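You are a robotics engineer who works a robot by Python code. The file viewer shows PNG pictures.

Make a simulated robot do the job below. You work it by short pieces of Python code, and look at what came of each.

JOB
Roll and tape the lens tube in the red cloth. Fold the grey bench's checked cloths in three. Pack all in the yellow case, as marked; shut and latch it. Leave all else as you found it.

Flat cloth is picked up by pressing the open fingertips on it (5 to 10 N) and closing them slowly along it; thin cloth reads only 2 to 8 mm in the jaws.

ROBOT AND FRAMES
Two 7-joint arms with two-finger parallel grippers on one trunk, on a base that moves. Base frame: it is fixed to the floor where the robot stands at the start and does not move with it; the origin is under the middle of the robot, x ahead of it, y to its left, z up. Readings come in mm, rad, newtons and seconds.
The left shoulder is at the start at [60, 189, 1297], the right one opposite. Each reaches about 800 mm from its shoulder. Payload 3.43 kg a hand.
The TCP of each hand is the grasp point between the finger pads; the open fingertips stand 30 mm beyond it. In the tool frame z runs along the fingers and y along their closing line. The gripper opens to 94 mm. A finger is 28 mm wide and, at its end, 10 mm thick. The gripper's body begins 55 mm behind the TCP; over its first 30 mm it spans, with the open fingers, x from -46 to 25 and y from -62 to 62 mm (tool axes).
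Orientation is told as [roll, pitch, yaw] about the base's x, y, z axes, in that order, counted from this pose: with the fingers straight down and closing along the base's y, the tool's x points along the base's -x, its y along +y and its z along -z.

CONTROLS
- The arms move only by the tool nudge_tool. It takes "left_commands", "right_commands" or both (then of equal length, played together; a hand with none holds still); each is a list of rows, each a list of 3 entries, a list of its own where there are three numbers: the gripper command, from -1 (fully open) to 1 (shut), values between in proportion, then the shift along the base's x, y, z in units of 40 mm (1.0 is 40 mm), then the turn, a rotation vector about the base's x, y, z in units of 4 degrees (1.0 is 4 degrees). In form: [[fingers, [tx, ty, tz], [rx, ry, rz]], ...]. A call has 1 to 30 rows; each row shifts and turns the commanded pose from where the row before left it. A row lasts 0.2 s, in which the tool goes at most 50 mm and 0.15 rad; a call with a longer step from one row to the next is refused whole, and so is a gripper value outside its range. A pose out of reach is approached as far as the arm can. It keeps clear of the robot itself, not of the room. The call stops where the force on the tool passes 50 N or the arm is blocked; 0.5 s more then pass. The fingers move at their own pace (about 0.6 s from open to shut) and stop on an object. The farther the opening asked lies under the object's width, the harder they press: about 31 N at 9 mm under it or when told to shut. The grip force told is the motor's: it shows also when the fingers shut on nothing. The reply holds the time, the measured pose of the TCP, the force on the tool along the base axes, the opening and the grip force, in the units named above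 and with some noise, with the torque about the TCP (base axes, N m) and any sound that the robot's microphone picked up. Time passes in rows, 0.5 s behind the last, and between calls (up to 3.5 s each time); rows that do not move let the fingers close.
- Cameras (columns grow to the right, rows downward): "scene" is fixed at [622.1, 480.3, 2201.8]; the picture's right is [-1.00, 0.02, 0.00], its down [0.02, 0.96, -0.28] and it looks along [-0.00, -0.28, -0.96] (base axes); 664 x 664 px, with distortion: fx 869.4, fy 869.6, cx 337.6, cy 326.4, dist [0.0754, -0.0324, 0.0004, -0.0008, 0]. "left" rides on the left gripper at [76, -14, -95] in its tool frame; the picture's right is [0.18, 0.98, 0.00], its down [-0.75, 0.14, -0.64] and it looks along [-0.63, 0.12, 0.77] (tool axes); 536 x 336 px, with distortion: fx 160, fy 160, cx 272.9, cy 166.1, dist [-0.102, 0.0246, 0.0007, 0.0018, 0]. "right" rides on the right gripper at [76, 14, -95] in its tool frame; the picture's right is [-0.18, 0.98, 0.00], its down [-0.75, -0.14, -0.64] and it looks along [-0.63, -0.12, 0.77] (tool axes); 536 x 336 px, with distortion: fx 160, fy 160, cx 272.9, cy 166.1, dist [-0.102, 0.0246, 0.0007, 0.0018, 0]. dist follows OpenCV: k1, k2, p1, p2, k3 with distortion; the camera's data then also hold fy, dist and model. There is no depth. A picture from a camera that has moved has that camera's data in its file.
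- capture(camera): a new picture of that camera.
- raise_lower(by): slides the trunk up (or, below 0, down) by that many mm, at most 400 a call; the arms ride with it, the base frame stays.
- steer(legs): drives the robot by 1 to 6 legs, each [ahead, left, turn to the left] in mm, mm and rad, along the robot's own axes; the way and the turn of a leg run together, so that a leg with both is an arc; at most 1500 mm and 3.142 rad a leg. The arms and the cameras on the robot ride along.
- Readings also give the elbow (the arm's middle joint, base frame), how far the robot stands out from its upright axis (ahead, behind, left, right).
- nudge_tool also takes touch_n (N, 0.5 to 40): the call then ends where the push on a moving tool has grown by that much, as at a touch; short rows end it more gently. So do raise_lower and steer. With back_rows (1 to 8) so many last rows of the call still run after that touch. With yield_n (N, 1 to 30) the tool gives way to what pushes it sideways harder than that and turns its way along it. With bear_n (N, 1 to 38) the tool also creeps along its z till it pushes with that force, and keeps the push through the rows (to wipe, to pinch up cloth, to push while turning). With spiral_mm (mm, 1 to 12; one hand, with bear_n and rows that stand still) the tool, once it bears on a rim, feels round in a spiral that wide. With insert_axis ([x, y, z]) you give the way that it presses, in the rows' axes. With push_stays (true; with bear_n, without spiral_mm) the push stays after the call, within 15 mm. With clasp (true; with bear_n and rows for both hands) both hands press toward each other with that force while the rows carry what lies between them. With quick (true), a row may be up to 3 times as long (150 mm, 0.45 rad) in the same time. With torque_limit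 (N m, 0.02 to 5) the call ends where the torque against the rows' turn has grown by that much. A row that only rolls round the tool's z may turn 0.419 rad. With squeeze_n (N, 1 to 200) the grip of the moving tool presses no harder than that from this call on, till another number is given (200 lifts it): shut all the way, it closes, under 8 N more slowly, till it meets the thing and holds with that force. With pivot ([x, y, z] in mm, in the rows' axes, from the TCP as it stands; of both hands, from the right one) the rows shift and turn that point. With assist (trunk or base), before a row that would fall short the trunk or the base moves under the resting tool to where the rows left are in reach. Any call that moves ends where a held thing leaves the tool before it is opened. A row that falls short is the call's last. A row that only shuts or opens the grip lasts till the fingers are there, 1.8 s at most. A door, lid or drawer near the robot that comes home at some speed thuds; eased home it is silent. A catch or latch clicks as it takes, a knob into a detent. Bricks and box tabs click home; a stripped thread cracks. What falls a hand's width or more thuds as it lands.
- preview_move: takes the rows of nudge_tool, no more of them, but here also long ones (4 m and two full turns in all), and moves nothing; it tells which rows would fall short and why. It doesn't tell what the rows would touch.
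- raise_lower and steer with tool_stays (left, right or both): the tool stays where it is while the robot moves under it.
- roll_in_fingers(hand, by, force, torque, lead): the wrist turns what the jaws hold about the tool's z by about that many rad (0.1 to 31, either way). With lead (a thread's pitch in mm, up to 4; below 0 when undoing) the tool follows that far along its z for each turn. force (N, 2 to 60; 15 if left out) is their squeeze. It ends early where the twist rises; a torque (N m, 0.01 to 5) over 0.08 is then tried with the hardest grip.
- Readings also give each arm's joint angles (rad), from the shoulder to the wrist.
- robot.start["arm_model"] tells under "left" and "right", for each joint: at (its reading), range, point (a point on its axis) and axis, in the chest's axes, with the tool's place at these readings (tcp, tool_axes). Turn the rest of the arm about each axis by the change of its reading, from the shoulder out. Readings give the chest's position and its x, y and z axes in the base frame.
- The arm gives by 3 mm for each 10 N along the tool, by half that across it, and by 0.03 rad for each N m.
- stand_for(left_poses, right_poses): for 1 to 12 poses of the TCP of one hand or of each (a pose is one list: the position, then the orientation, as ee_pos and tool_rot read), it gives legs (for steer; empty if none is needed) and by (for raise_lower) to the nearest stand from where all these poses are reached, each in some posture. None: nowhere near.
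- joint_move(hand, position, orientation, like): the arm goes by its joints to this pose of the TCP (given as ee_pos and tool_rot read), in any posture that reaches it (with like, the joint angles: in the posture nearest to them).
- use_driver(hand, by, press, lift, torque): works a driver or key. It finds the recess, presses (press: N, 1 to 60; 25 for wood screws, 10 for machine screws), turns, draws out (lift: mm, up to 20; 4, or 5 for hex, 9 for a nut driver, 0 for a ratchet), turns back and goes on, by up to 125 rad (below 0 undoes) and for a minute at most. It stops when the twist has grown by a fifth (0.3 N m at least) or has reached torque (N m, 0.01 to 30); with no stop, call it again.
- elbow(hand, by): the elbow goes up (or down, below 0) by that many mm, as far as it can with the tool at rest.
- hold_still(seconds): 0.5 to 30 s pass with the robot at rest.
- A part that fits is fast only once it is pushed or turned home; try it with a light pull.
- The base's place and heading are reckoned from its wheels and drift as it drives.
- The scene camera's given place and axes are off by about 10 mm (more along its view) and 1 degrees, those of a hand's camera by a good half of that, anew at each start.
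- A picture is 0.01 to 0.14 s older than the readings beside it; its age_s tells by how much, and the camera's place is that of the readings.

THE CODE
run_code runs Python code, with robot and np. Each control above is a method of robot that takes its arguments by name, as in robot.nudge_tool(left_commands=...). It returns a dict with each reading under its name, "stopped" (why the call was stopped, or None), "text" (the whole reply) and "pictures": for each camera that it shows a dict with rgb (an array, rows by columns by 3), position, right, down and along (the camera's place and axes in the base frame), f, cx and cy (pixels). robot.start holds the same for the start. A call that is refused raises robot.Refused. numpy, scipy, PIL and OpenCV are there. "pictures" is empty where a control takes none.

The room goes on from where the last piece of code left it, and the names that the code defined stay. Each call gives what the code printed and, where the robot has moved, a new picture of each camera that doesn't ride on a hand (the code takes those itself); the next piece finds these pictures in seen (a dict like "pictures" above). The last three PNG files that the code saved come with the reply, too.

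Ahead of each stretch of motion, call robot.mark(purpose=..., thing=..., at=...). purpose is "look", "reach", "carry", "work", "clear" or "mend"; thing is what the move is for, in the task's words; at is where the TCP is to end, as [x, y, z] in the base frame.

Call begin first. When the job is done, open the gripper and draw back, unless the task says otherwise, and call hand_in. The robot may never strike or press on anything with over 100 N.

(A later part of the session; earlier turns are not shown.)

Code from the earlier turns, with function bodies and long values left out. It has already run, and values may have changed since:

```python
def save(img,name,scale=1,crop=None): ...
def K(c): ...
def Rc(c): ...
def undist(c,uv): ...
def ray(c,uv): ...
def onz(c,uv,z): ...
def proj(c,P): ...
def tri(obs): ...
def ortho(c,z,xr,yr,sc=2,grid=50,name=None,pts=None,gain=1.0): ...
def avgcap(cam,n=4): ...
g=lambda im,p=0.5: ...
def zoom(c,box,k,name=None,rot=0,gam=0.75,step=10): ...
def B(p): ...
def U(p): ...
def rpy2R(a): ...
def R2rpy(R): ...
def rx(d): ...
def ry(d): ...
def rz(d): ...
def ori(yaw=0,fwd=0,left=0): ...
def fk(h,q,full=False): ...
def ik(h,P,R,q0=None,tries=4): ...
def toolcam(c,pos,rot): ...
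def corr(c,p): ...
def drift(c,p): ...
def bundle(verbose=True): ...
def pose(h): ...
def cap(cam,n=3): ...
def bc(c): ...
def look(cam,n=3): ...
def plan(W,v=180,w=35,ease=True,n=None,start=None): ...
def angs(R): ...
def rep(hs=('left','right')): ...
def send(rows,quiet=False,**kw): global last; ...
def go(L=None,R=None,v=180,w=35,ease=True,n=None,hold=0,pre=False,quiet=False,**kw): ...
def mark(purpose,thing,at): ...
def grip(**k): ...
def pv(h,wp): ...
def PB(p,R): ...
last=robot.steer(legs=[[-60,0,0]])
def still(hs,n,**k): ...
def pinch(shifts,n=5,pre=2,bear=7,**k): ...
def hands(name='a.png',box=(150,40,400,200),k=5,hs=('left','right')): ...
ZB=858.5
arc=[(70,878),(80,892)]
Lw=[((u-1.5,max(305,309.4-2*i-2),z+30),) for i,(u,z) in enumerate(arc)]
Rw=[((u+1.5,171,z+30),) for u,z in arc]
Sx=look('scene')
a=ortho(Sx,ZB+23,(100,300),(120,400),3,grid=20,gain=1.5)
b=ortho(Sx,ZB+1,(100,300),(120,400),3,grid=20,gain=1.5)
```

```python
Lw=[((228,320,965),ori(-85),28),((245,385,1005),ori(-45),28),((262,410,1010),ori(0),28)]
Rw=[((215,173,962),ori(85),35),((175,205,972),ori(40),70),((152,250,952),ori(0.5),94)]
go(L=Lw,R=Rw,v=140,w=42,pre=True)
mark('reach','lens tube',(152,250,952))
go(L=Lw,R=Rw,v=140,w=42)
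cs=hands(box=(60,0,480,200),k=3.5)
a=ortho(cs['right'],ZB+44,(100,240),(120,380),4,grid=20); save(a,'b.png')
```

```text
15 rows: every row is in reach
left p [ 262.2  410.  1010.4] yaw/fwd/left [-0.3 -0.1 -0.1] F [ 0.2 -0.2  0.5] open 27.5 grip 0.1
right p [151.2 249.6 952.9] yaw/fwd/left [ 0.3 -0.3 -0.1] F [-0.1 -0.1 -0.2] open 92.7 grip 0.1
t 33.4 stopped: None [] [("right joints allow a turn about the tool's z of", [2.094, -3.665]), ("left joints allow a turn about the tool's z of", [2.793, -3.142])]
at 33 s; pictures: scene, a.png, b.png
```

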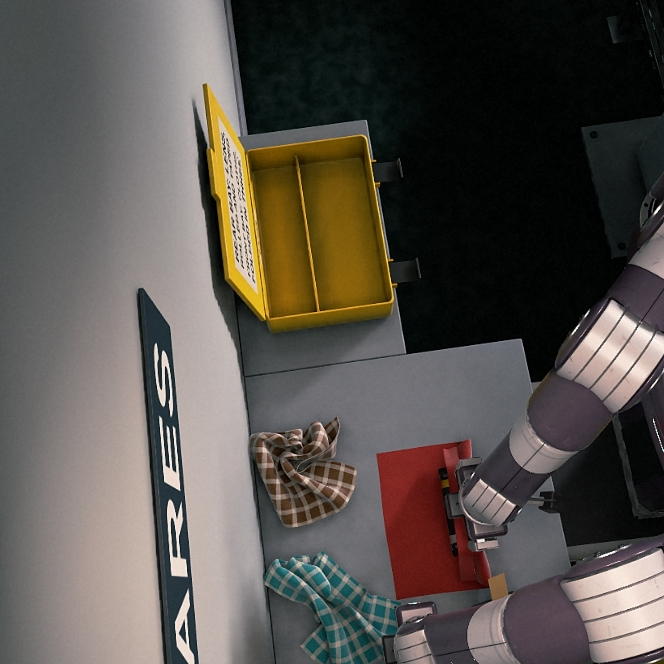

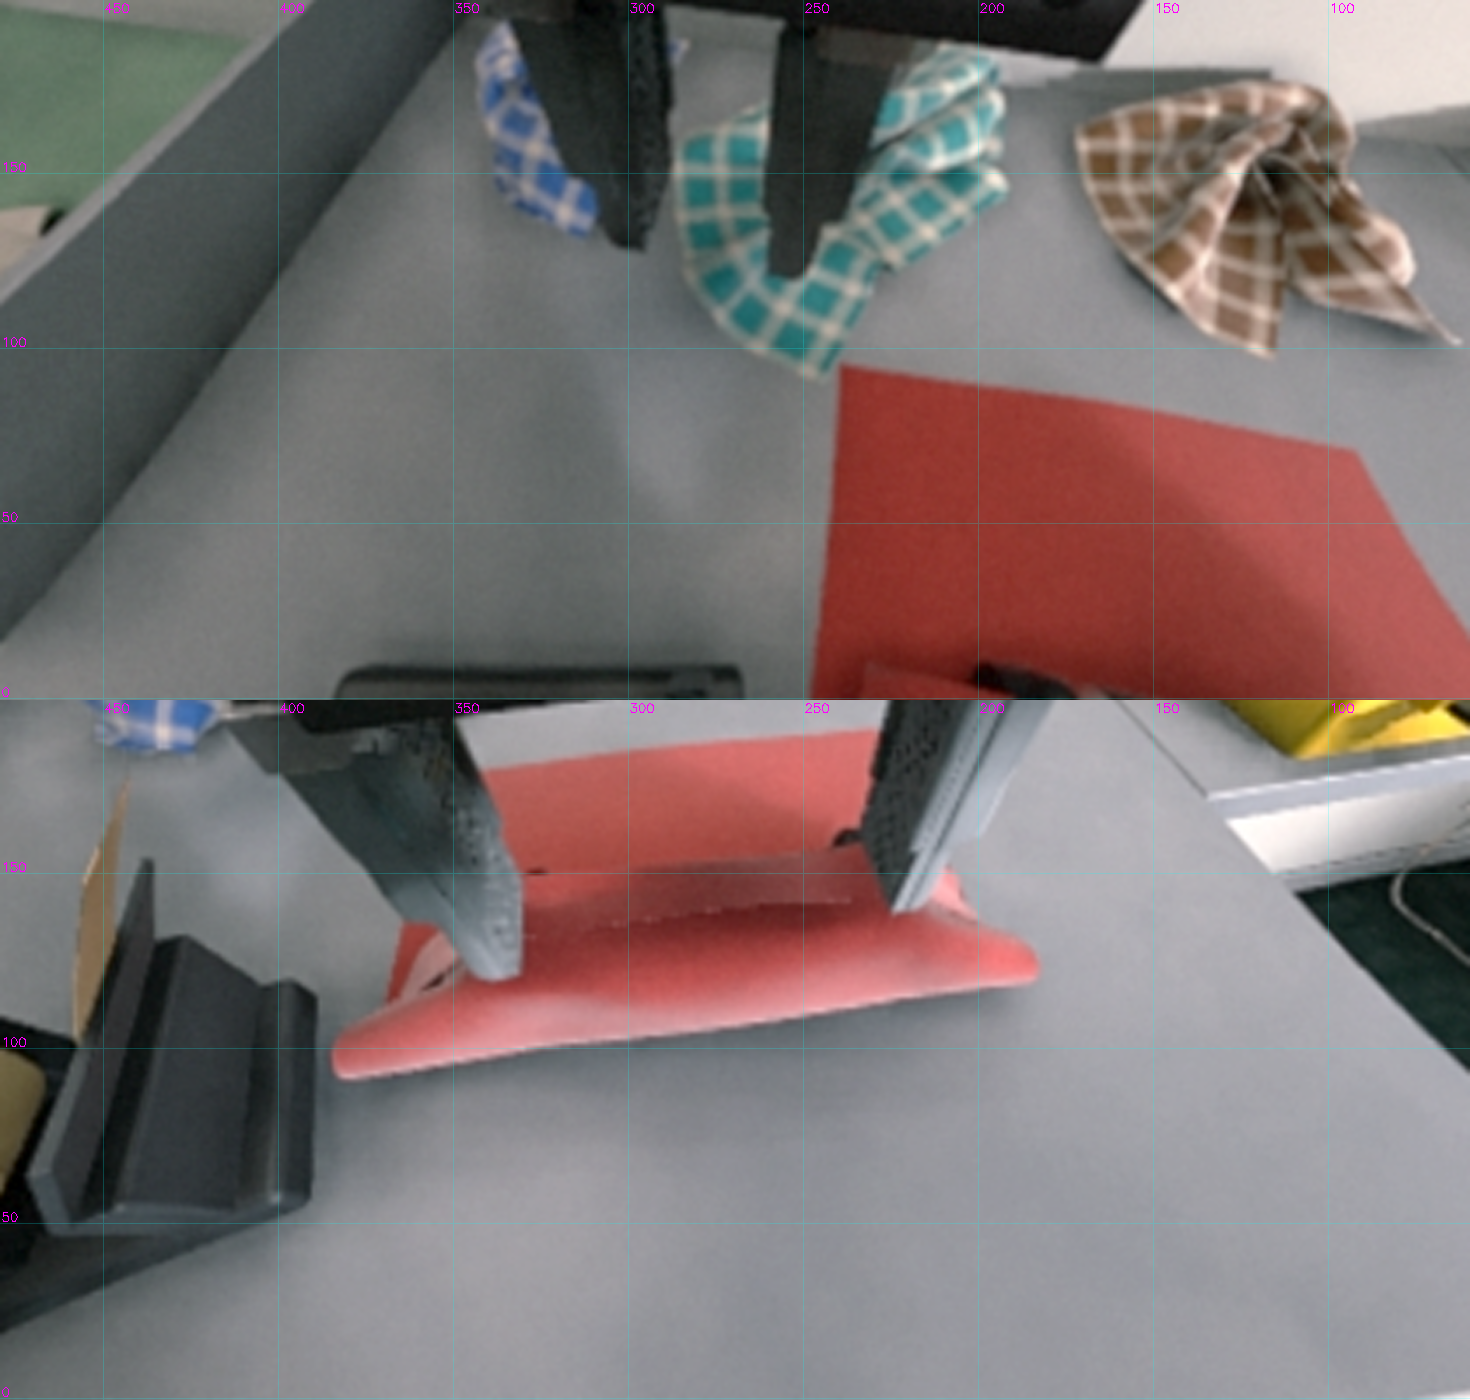

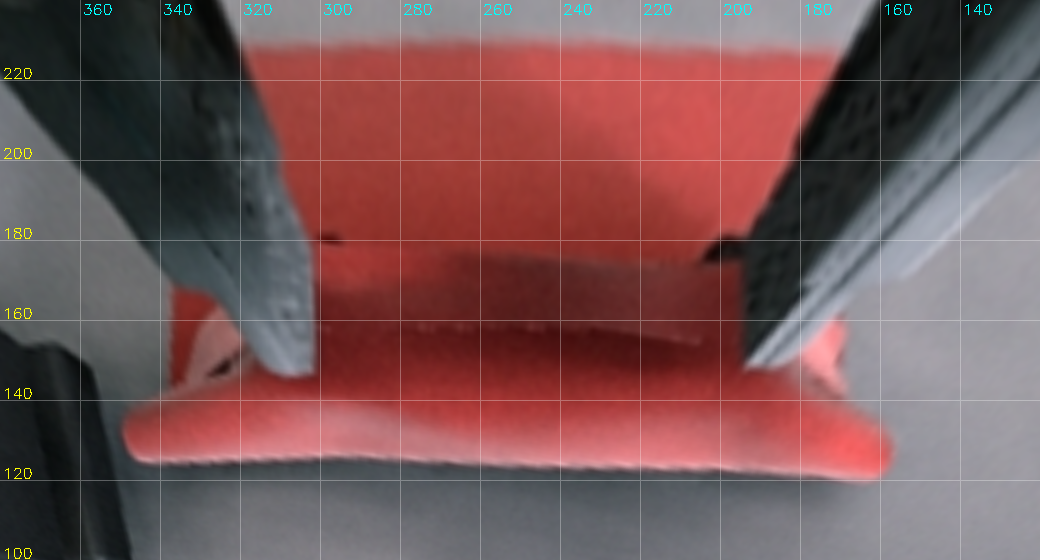

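```python
mark('work','lens tube',(250,248.5,928))
go(R=[((178,248.5,937),)],v=70,quiet=True)
still(['right'],4,bear_n=5)
cs=hands(box=(120,40,440,200),k=4,hs=('right',))
```

```text
right p [178.2 248.8 935.2] yaw/fwd/left [ 0.3 -0.3  0.2] F [-0.6  0.3  4.7] open 92.7 grip 0.1
t 35.9 stopped: None [] [('left_mean force', [0.3, -0.31, 0.35]), ('right_mean force', [-0.04, -0.06, 3.69]), ("right joints allow a turn about the tool's z of", [2.269, -3.665])]
at 36 s; pictures: scene, a.png
```

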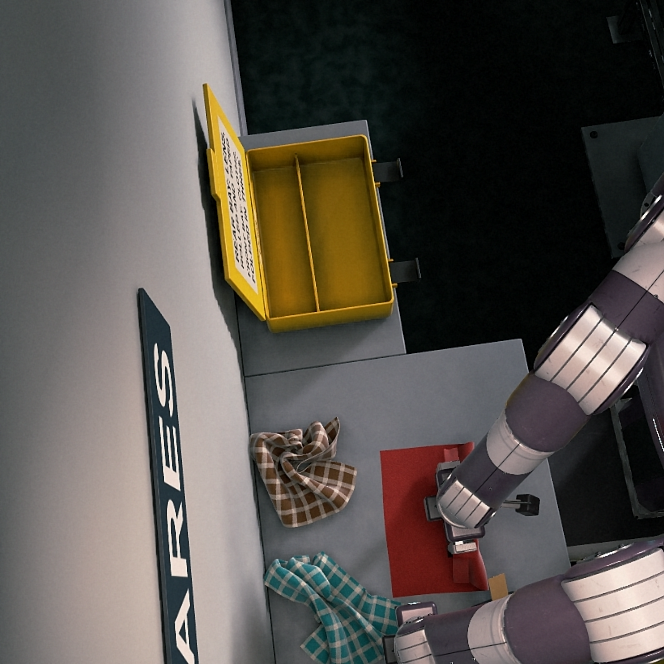

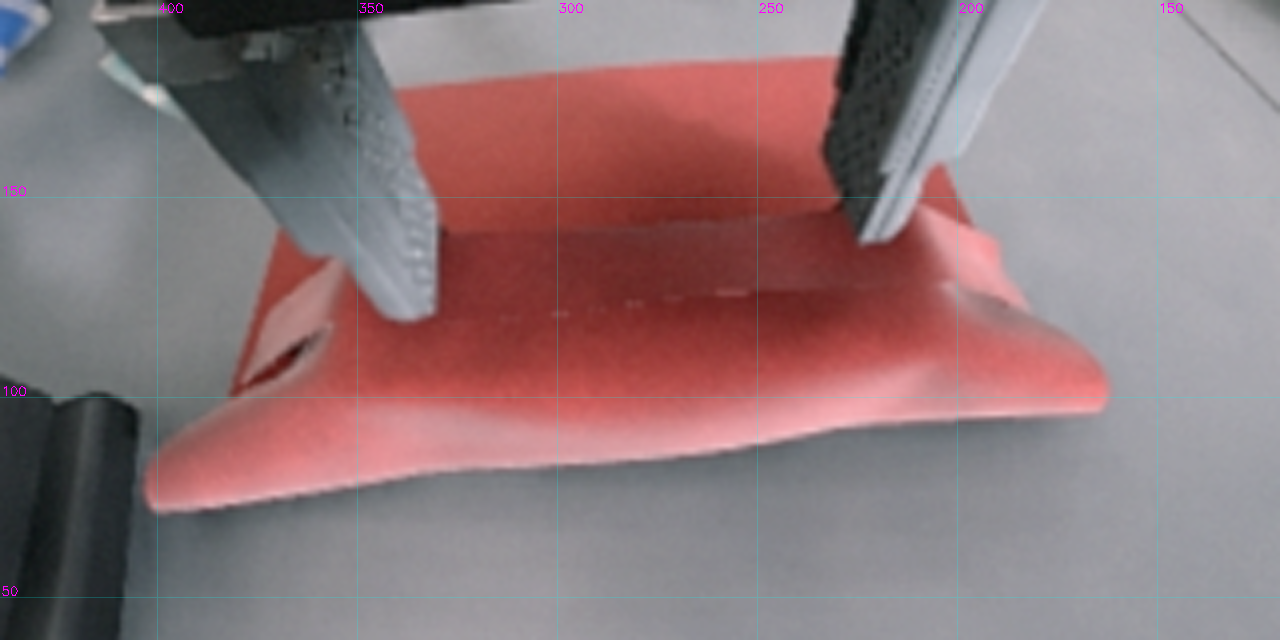

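```python
p,_=pose('right')
wp=[(p+[14,0,2],),(p+[28,0,0.5],),(p+[42,0,-3],),(p+[66,0,-3],)]
go(R=wp,v=[25,30,35,55],ease=False,bear_n=5)
cs=hands(box=(120,0,440,200),k=4)
```

```text
right p [243.3 248.7 935. ] yaw/fwd/left [ 0.5 -0.5  0.5] F [-1.9  0.1  5.9] open 92.7 grip 0.1
t 38.5 stopped: None [] [("right joints allow a turn about the tool's z of", [2.269, -3.665])]
at 39 s; pictures: scene, a.png
```

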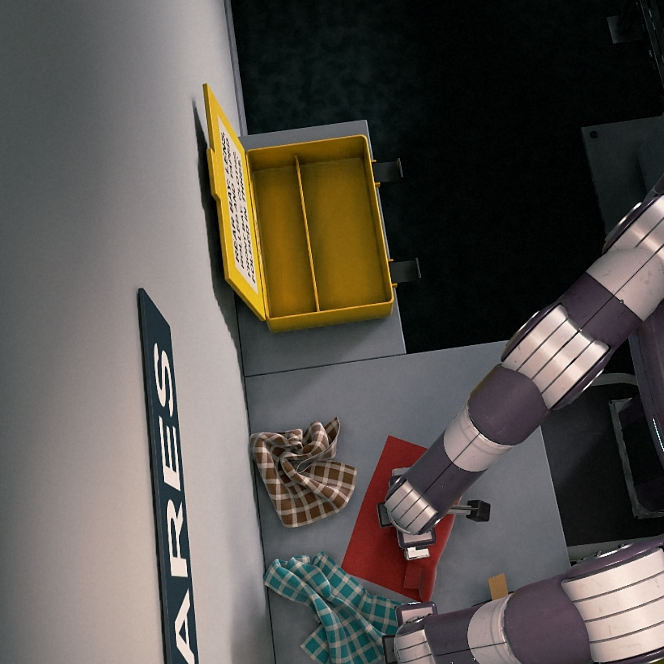

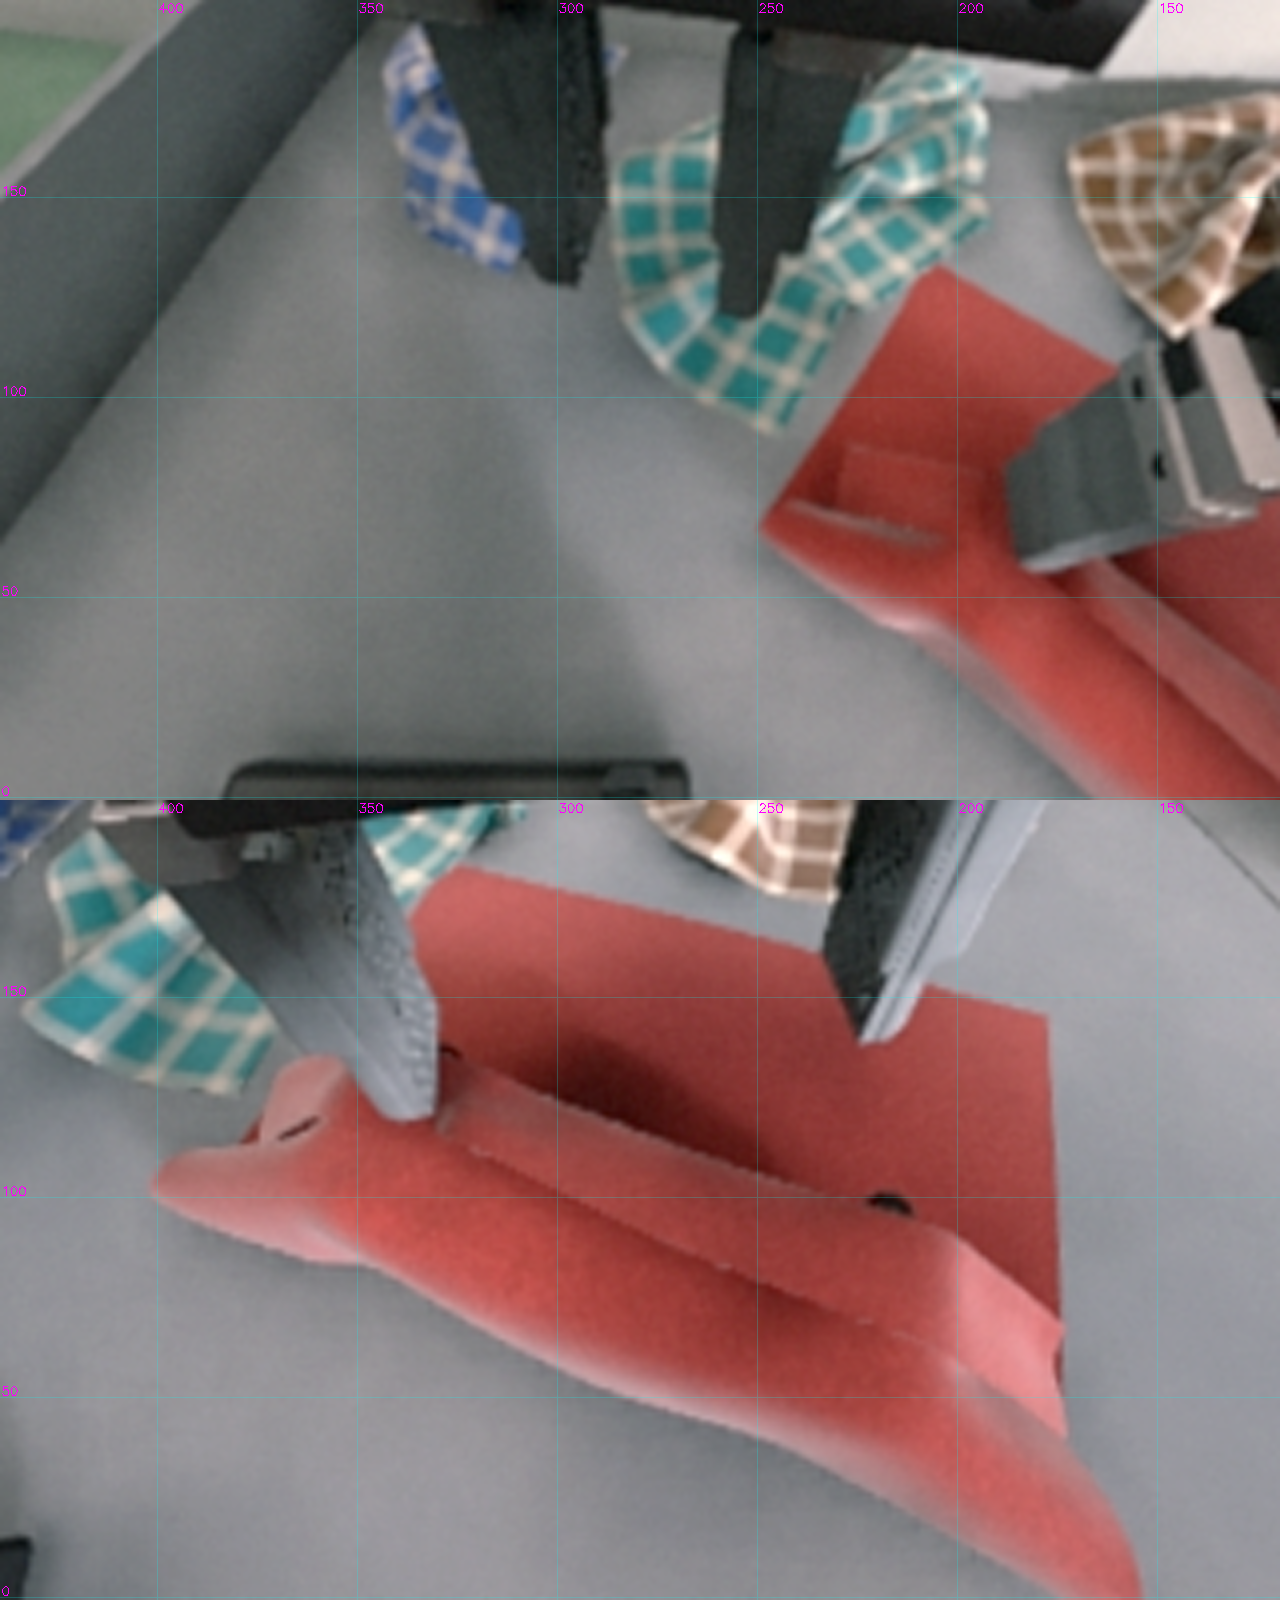

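```python
Sx=look('scene'); cr=look('right',5); cl=look('left',5)
a=ortho(Sx,ZB+1,(100,360),(100,400),2.6,grid=20,gain=1.4); b=ortho(cr,ZB+46,(100,360),(100,400),2.6,grid=20)
save(np.hstack([a,b]),'a.png')
zoom(cr,(150,0,410,160),6,'b.png',rot=2,step=20,gam=1.1)
zoom(cl,(60,0,270,140),7,'c.png',rot=2,step=20,gam=0.8);
```

```text
at 39 s; pictures: a.png, b.png, c.png
```

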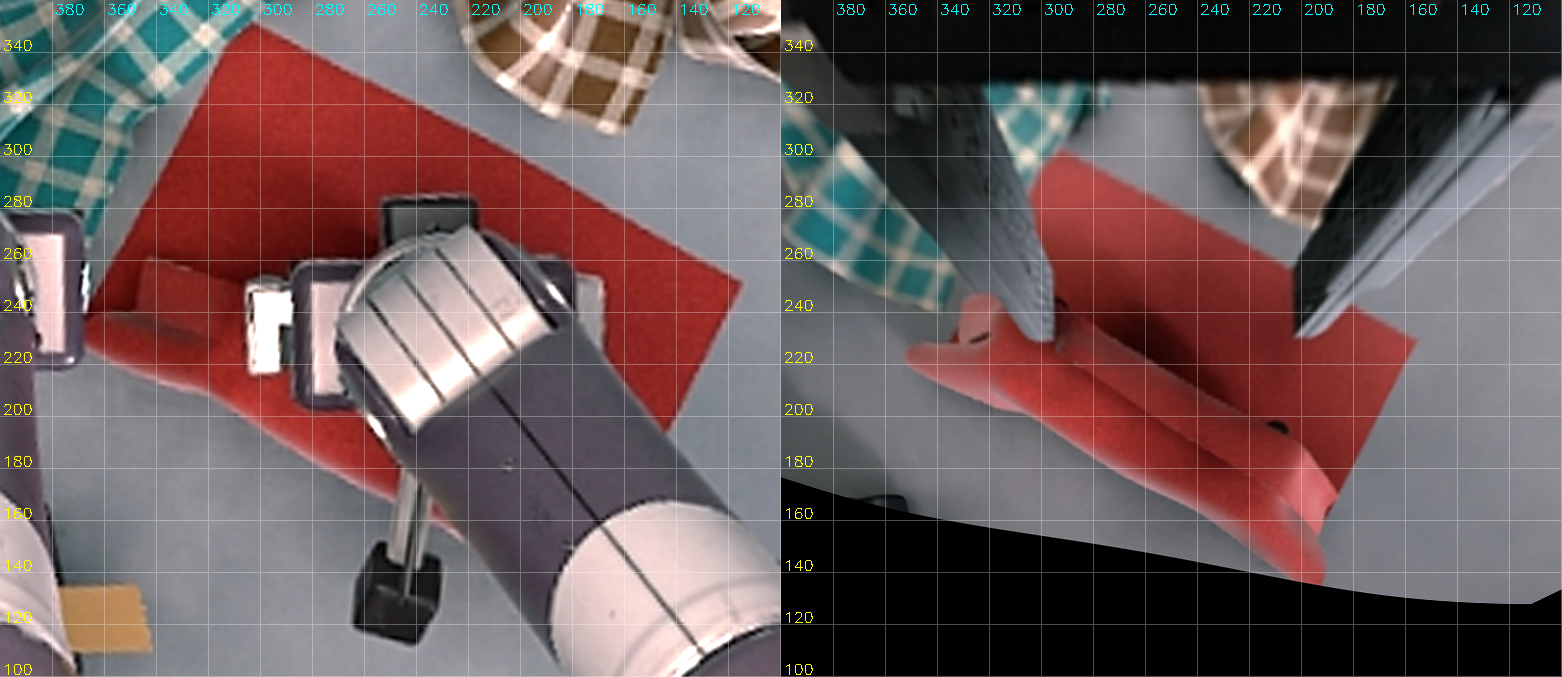

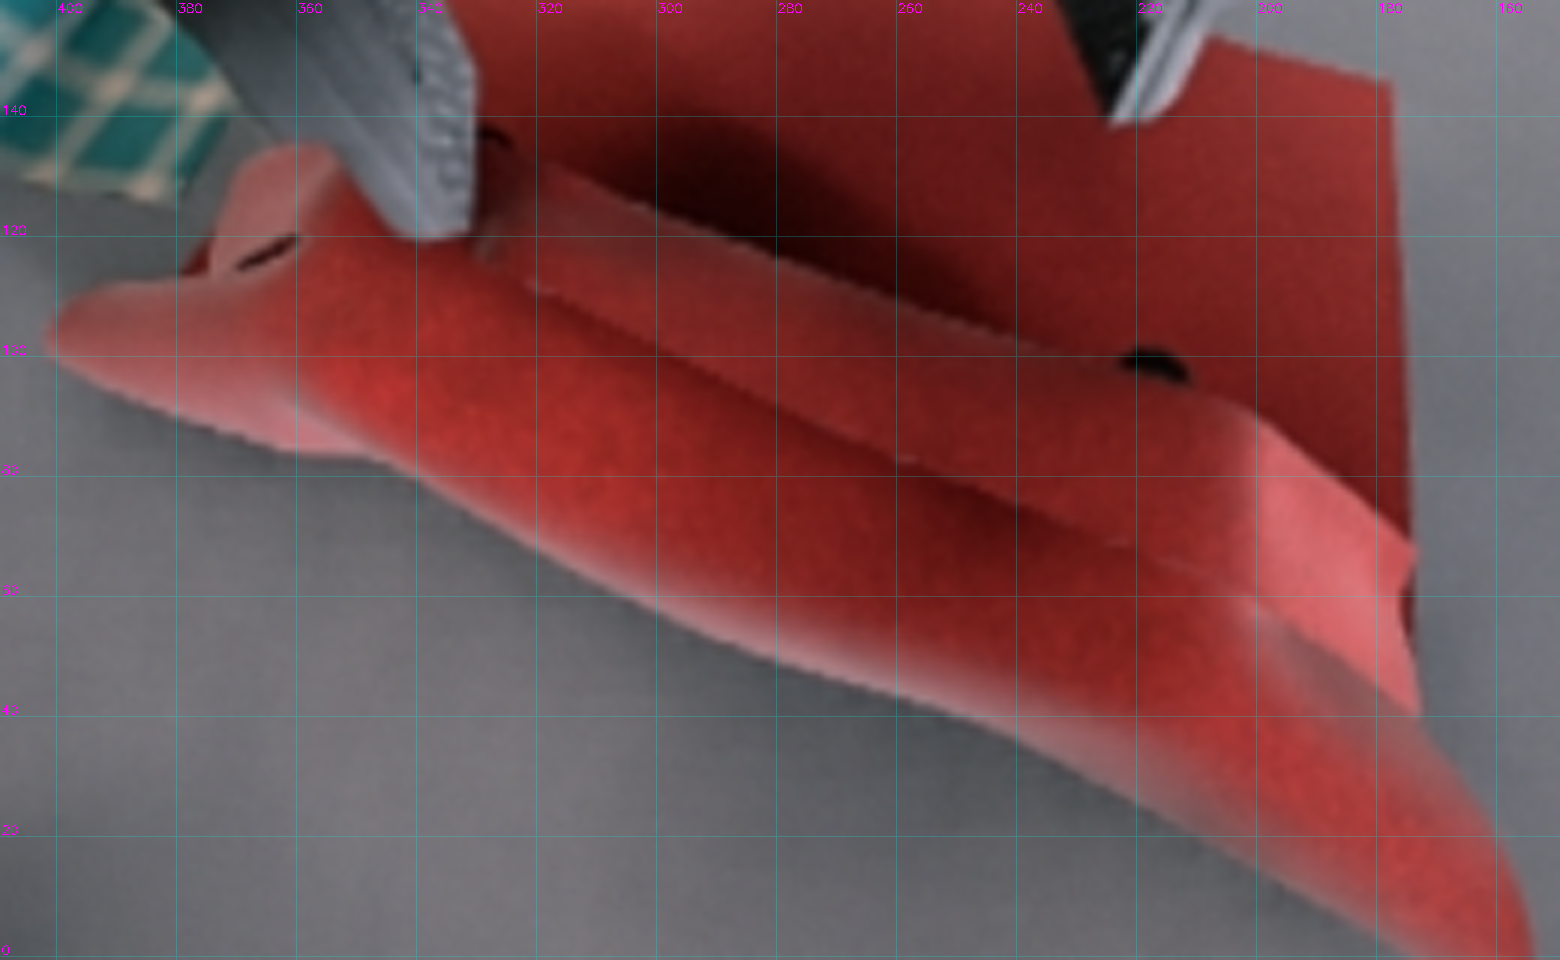

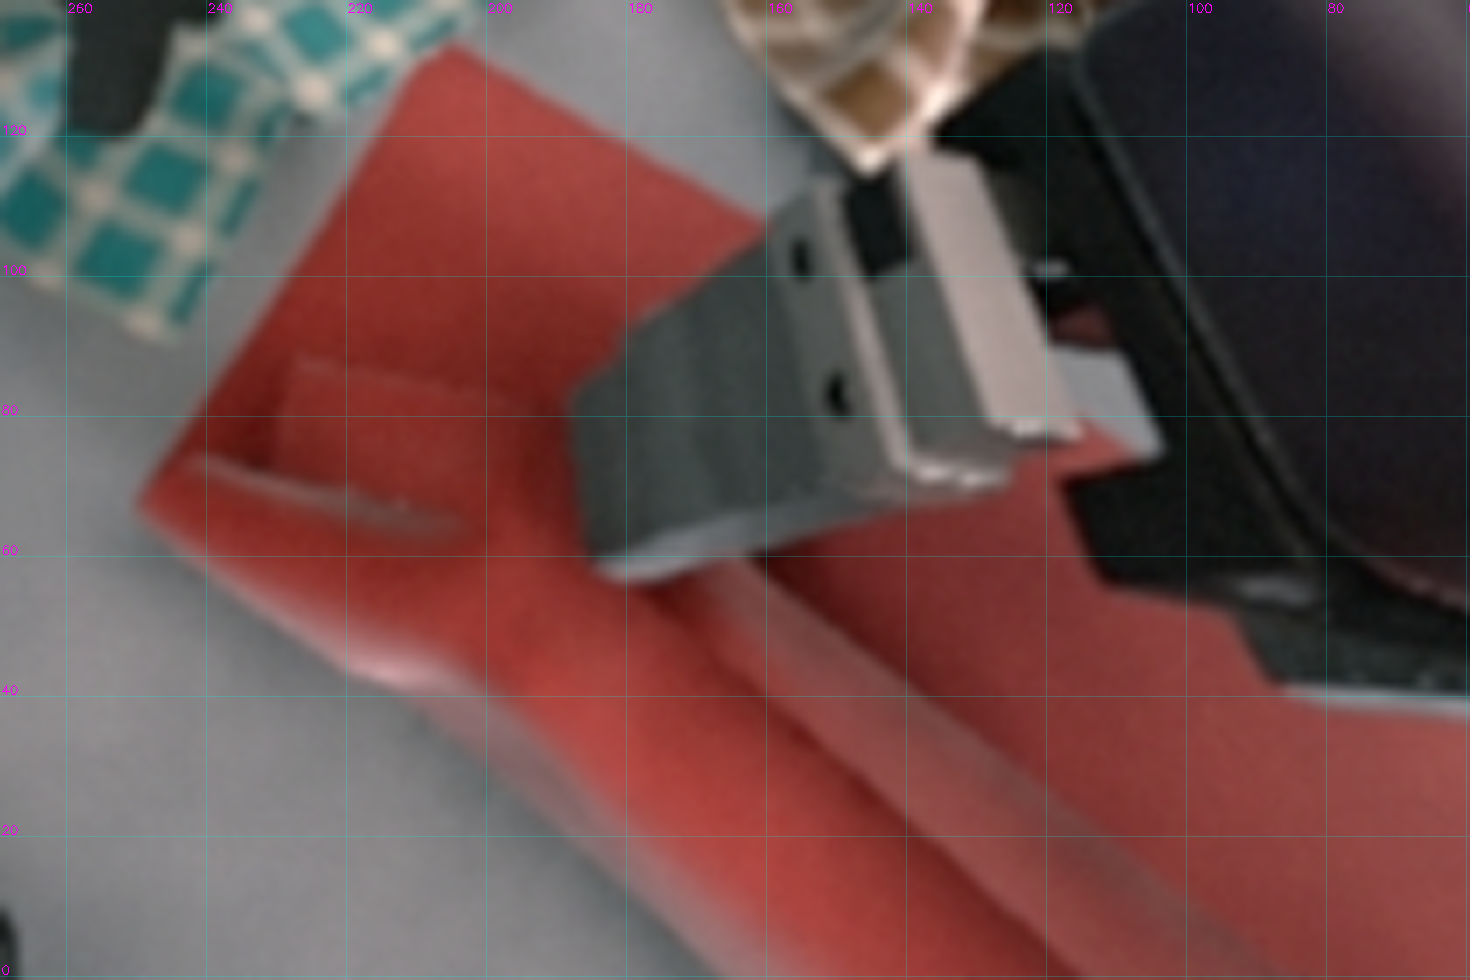

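```python
BY=-28.5; fB=rz(BY)@[1,0,0]; aB=rz(BY)@[0,1,0]; CB=np.array([205,259.3,0.])
def lead(up,z,tilt,along=0):
    "TCP pose that puts the shut fingertip's leading edge at (up, z) in the bundle's frame"
    R=rz(BY)@ori(90,tilt); e=CB+fB*up+aB*along+[0,0,z]
    return e-R@np.array([0,-10,30.]),R
P,R=lead(-15,915,25)
wp=[((241,249,952),None,94),((205,262,975),rz(BY)@ori(60,12),40),(P,R,0)]
go(R=wp,pre=True)
mark('mend','red cloth',P)
go(R=wp,v=110,w=42)
cr2=look('right',5); Sx=look('scene')
zoom(cr2,(190,50,370,200),8,'a.png',rot=2,step=10,gam=1.1);
```

```text
12 rows: every row is in reach
right p [173.  277.1 935.8] yaw/fwd/left [ 58.9  22.6 -12.4] F [ 0.1 -0.5  0.1] open 0.0 grip 24.3
t 41.5 stopped: None [] [("right joints allow a turn about the tool's z of", [2.443, -3.665])]
at 41 s; pictures: scene, a.png
```

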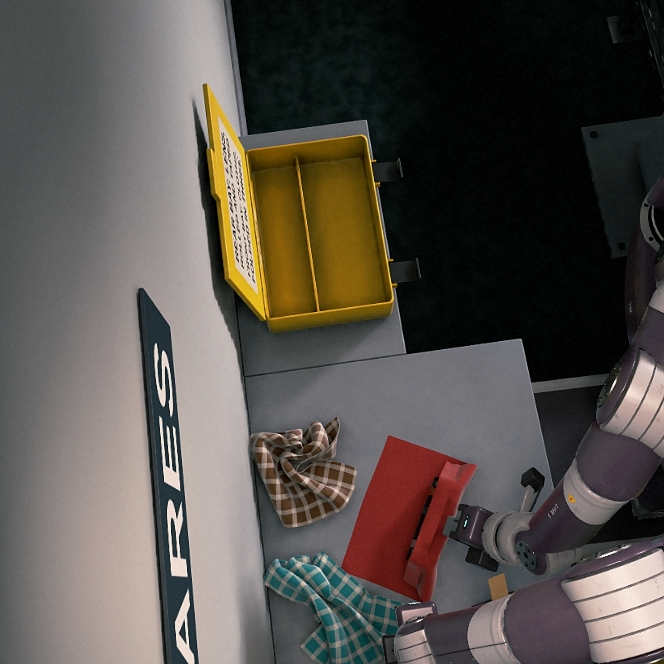

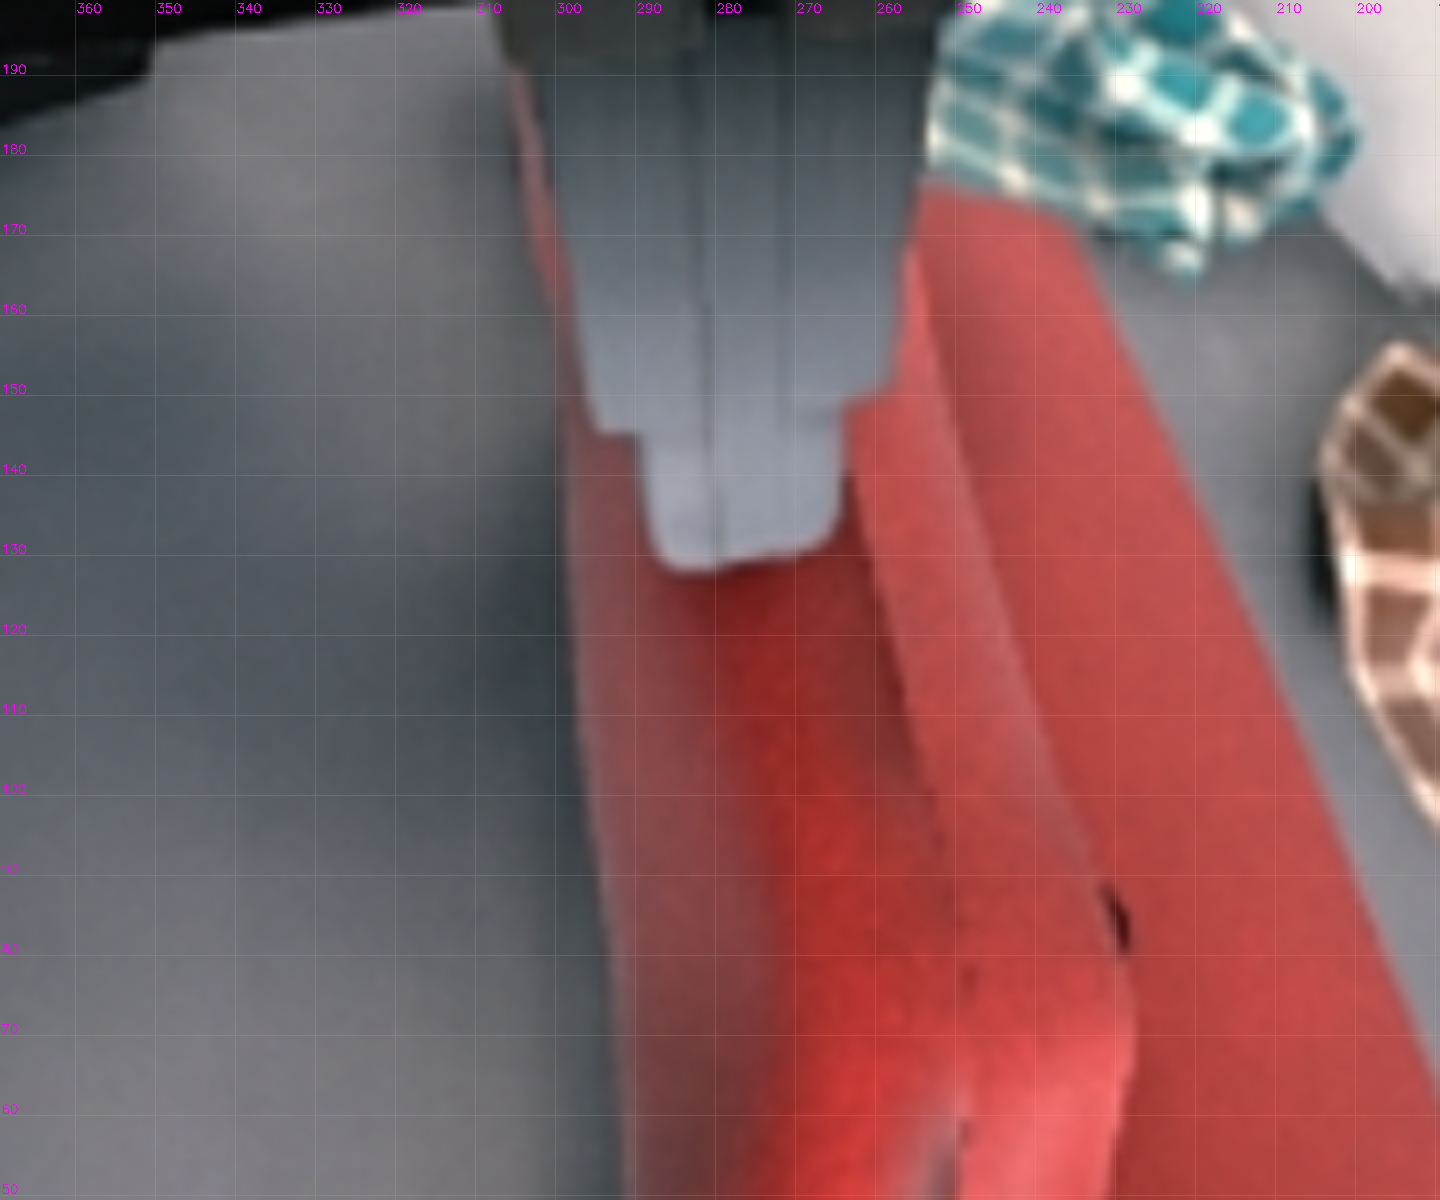

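```python
def toBun(P): d=np.atleast_2d(P)-CB; return np.c_[d@fB,d@aB,d[:,2]].round(1)
def curve_tri(c1,p1,c2,p2):
    "points of curve p1 (in c1) triangulated against polyline p2 (in c2)"
    p2=np.array(p2,float); t=np.linspace(0,len(p2)-1,400); q=np.c_[np.interp(t,range(len(p2)),p2[:,0]),np.interp(t,range(len(p2)),p2[:,1])]
    out=[]
    for uv in p1:
        zs=np.arange(870,930,0.25); P=np.array([onz(c1,uv,z) for z in zs]); d=np.linalg.norm(proj(c2,P)[:,None]-q[None],axis=2).min(1); i=d.argmin(); out.append(np.r_[toBun(P[i])[0],d[i].round(1)])
    return np.array(out)
print('hem edge',curve_tri(cr2,[(263,140),(260,125),(257,112),(252,98),(249.5,85),(248.5,75)],cr,[(320,111.5),(300,101),(280,91.5),(258,82.5),(240,75.5),(222,68),(205,61)]))
print('ridge',curve_tri(cr2,[(253,158),(249,140),(244,120),(238,103),(233,91)],cr,[(320,131),(300,124),(280,116.5),(260,109),(240,102),(223,98)]))
P_,e=tri([(cr,(216,99)),(cr2,(230,85))]); print('ring',toBun(P_),e)
ortho(Sx,ZB+43,(120,360),(100,400),4,grid=20,gain=1.6,name='a.png');
```

```text
hem edge [[-2.400e+00  4.400e+00  9.028e+02  1.000e-01]
 [-3.700e+00 -1.240e+01  9.032e+02  1.000e-01]
 [-4.300e+00 -2.520e+01  9.038e+02  1.000e-01]
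 [-6.100e+00 -3.910e+01  9.082e+02  1.000e-01]
 [-6.900e+00 -4.920e+01  9.082e+02  1.000e-01]
 [-7.100e+00 -5.600e+01  9.068e+02  1.000e-01]]
ridge [[ 1.480e+01  2.760e+01  9.060e+02  1.000e-01]
 [ 1.570e+01  6.400e+00  9.022e+02  0.000e+00]
 [ 1.520e+01 -1.580e+01  9.010e+02  1.000e-01]
 [ 1.410e+01 -3.370e+01  9.032e+02  0.000e+00]
 [ 1.480e+01 -4.470e+01  9.040e+02  6.000e-01]]
ring [[ 17.3 -49.7 902.7]] [0.1, 0.1]
at 41 s; pictures: a.png
```

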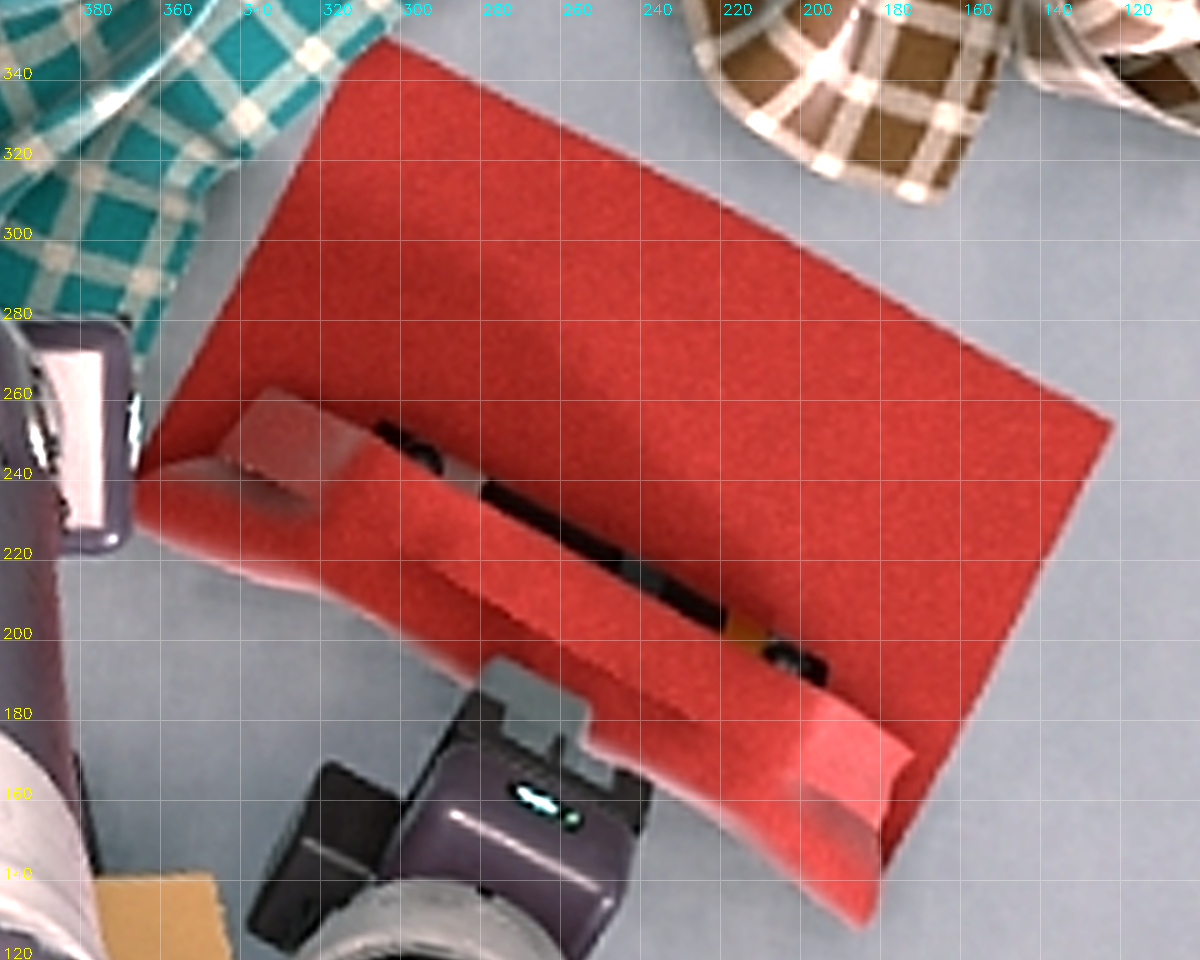

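```python
def pad(up,z,tilt,along=-29,op=50):
    R=rz(BY)@ori(90,tilt); e=CB+fB*up+aB*along+[0,0,z]
    return e-R@np.array([0,op/2,30.]),R,op
mark('mend','red cloth',pad(-10,901,15)[0])
go(R=[pad(-10,922,18,-15,35),pad(-10,909,15)],v=60,quiet=True)
go(R=[pad(-10,897,15)],v=10,ease=False,touch_n=1.0)
def padnow():
    p,R=pose('right'); return toBun(p+R@np.array([0,last['right_opening']/2,30.]))[0]
print(padnow())
cr3=look('right',5)
zoom(cr3,(220,50,370,190),9,'a.png',rot=2,step=10,gam=1.1);
```

```text
right p [197.  231.1 939.4] yaw/fwd/left [61.  13.  -7.3] F [ 0.3 -0.   0.3] open 50.9 grip 0.1
t 45.2 stopped: stopped in row 5 (right hand): the force on the tool changed by as much as was asked; the commanded pose now lies on the row's line, as far along as the tool got [] [("right joints allow a turn about the tool's z of", [2.793, -3.316]), ('stopped in row 5 (right hand)', "the force on the tool changed by as much as was asked; the commanded pose now lies on the row's line, as far along as the tool got")]
[-10.5 -28.8 903.9]
at 45 s; pictures: scene, a.png
```

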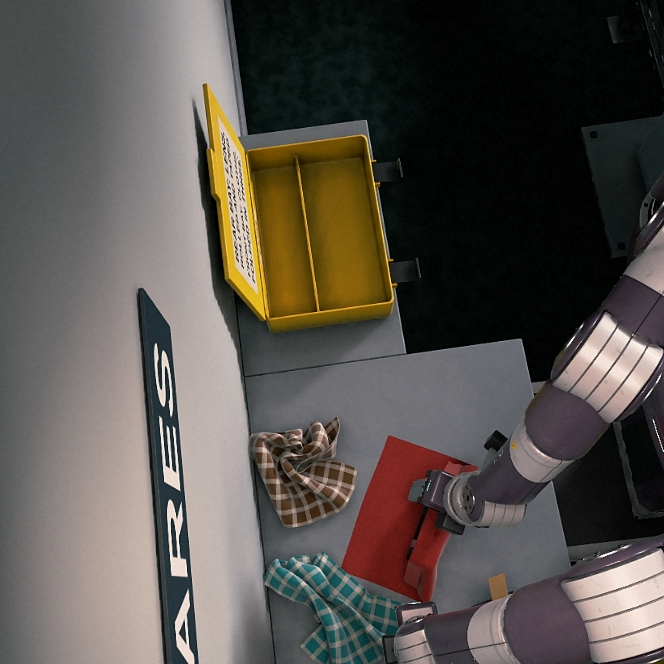

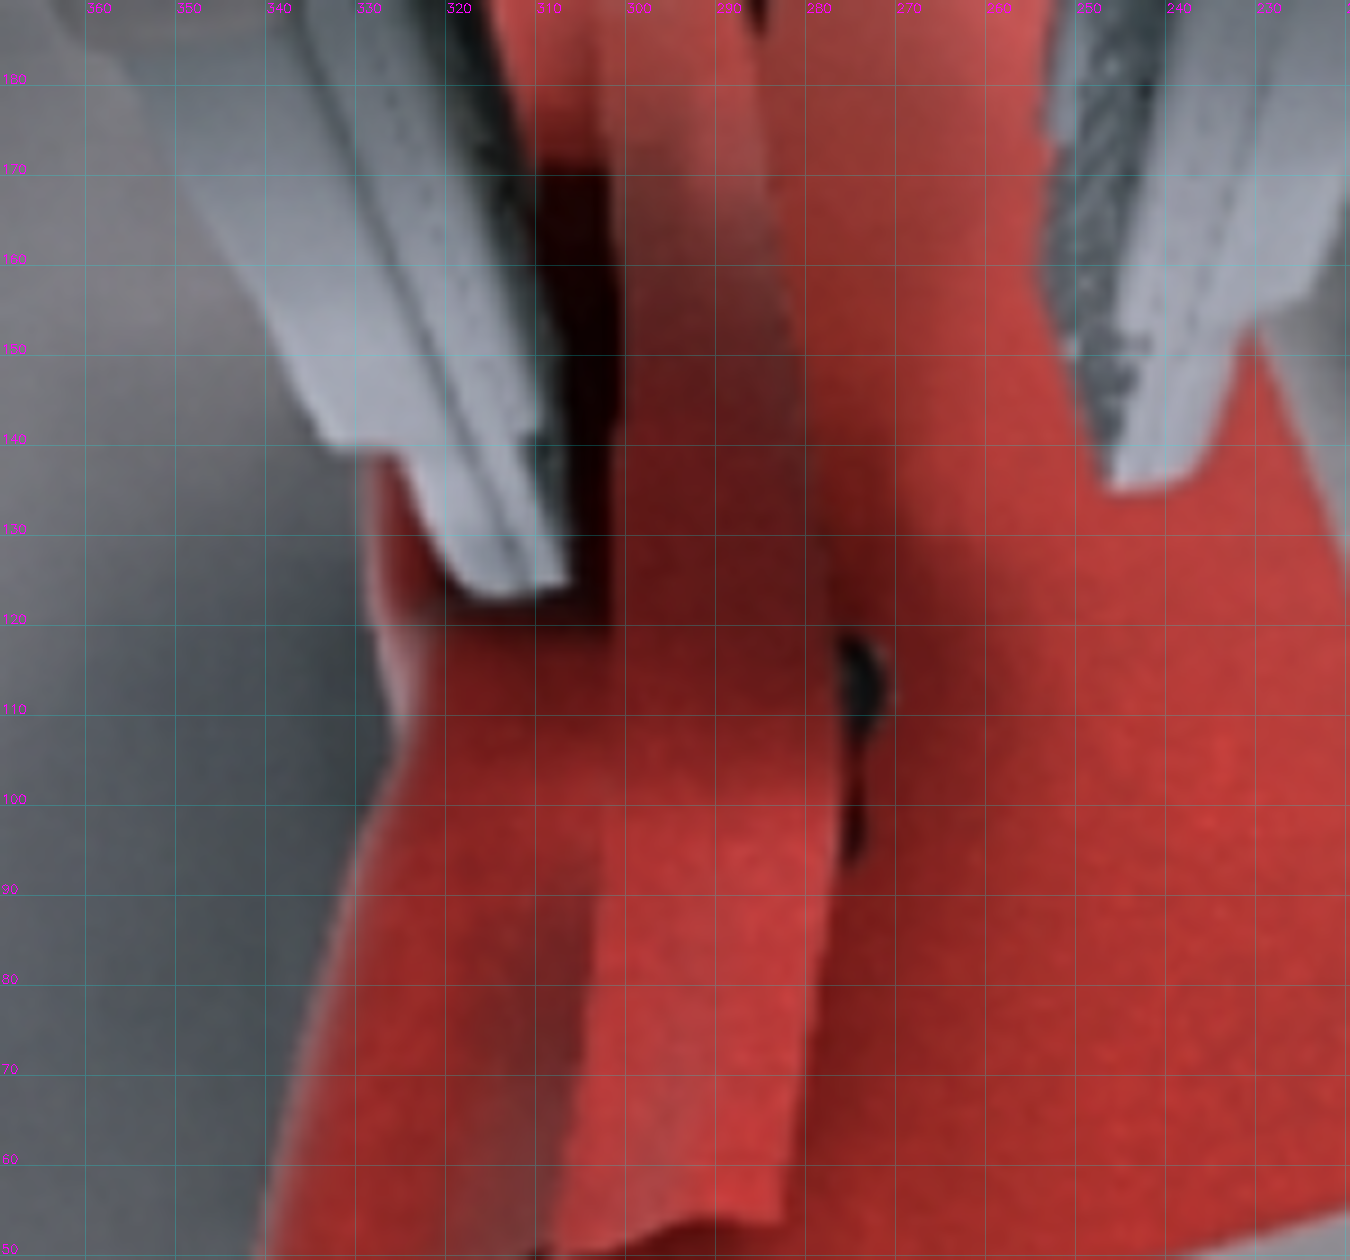

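```python
mark('mend','red cloth',pad(3,909,15)[0])
go(R=[pad(-4,903.3,15),pad(0,905,15),pad(3,909,15)],v=14,ease=False)
print(padnow())
cr3=look('right',5)
zoom(cr3,(220,50,370,190),9,'a.png',rot=2,step=10,gam=1.0);
```

```text
right p [208.  223.7 945. ] yaw/fwd/left [60.5 13.4 -7. ] F [ 0.1 -0.2  0.1] open 50.9 grip 0.0
t 46.9 stopped: None [] [("right joints allow a turn about the tool's z of", [2.793, -3.316])]
[  2.8 -29.5 909.4]
at 47 s; pictures: scene, a.png
```

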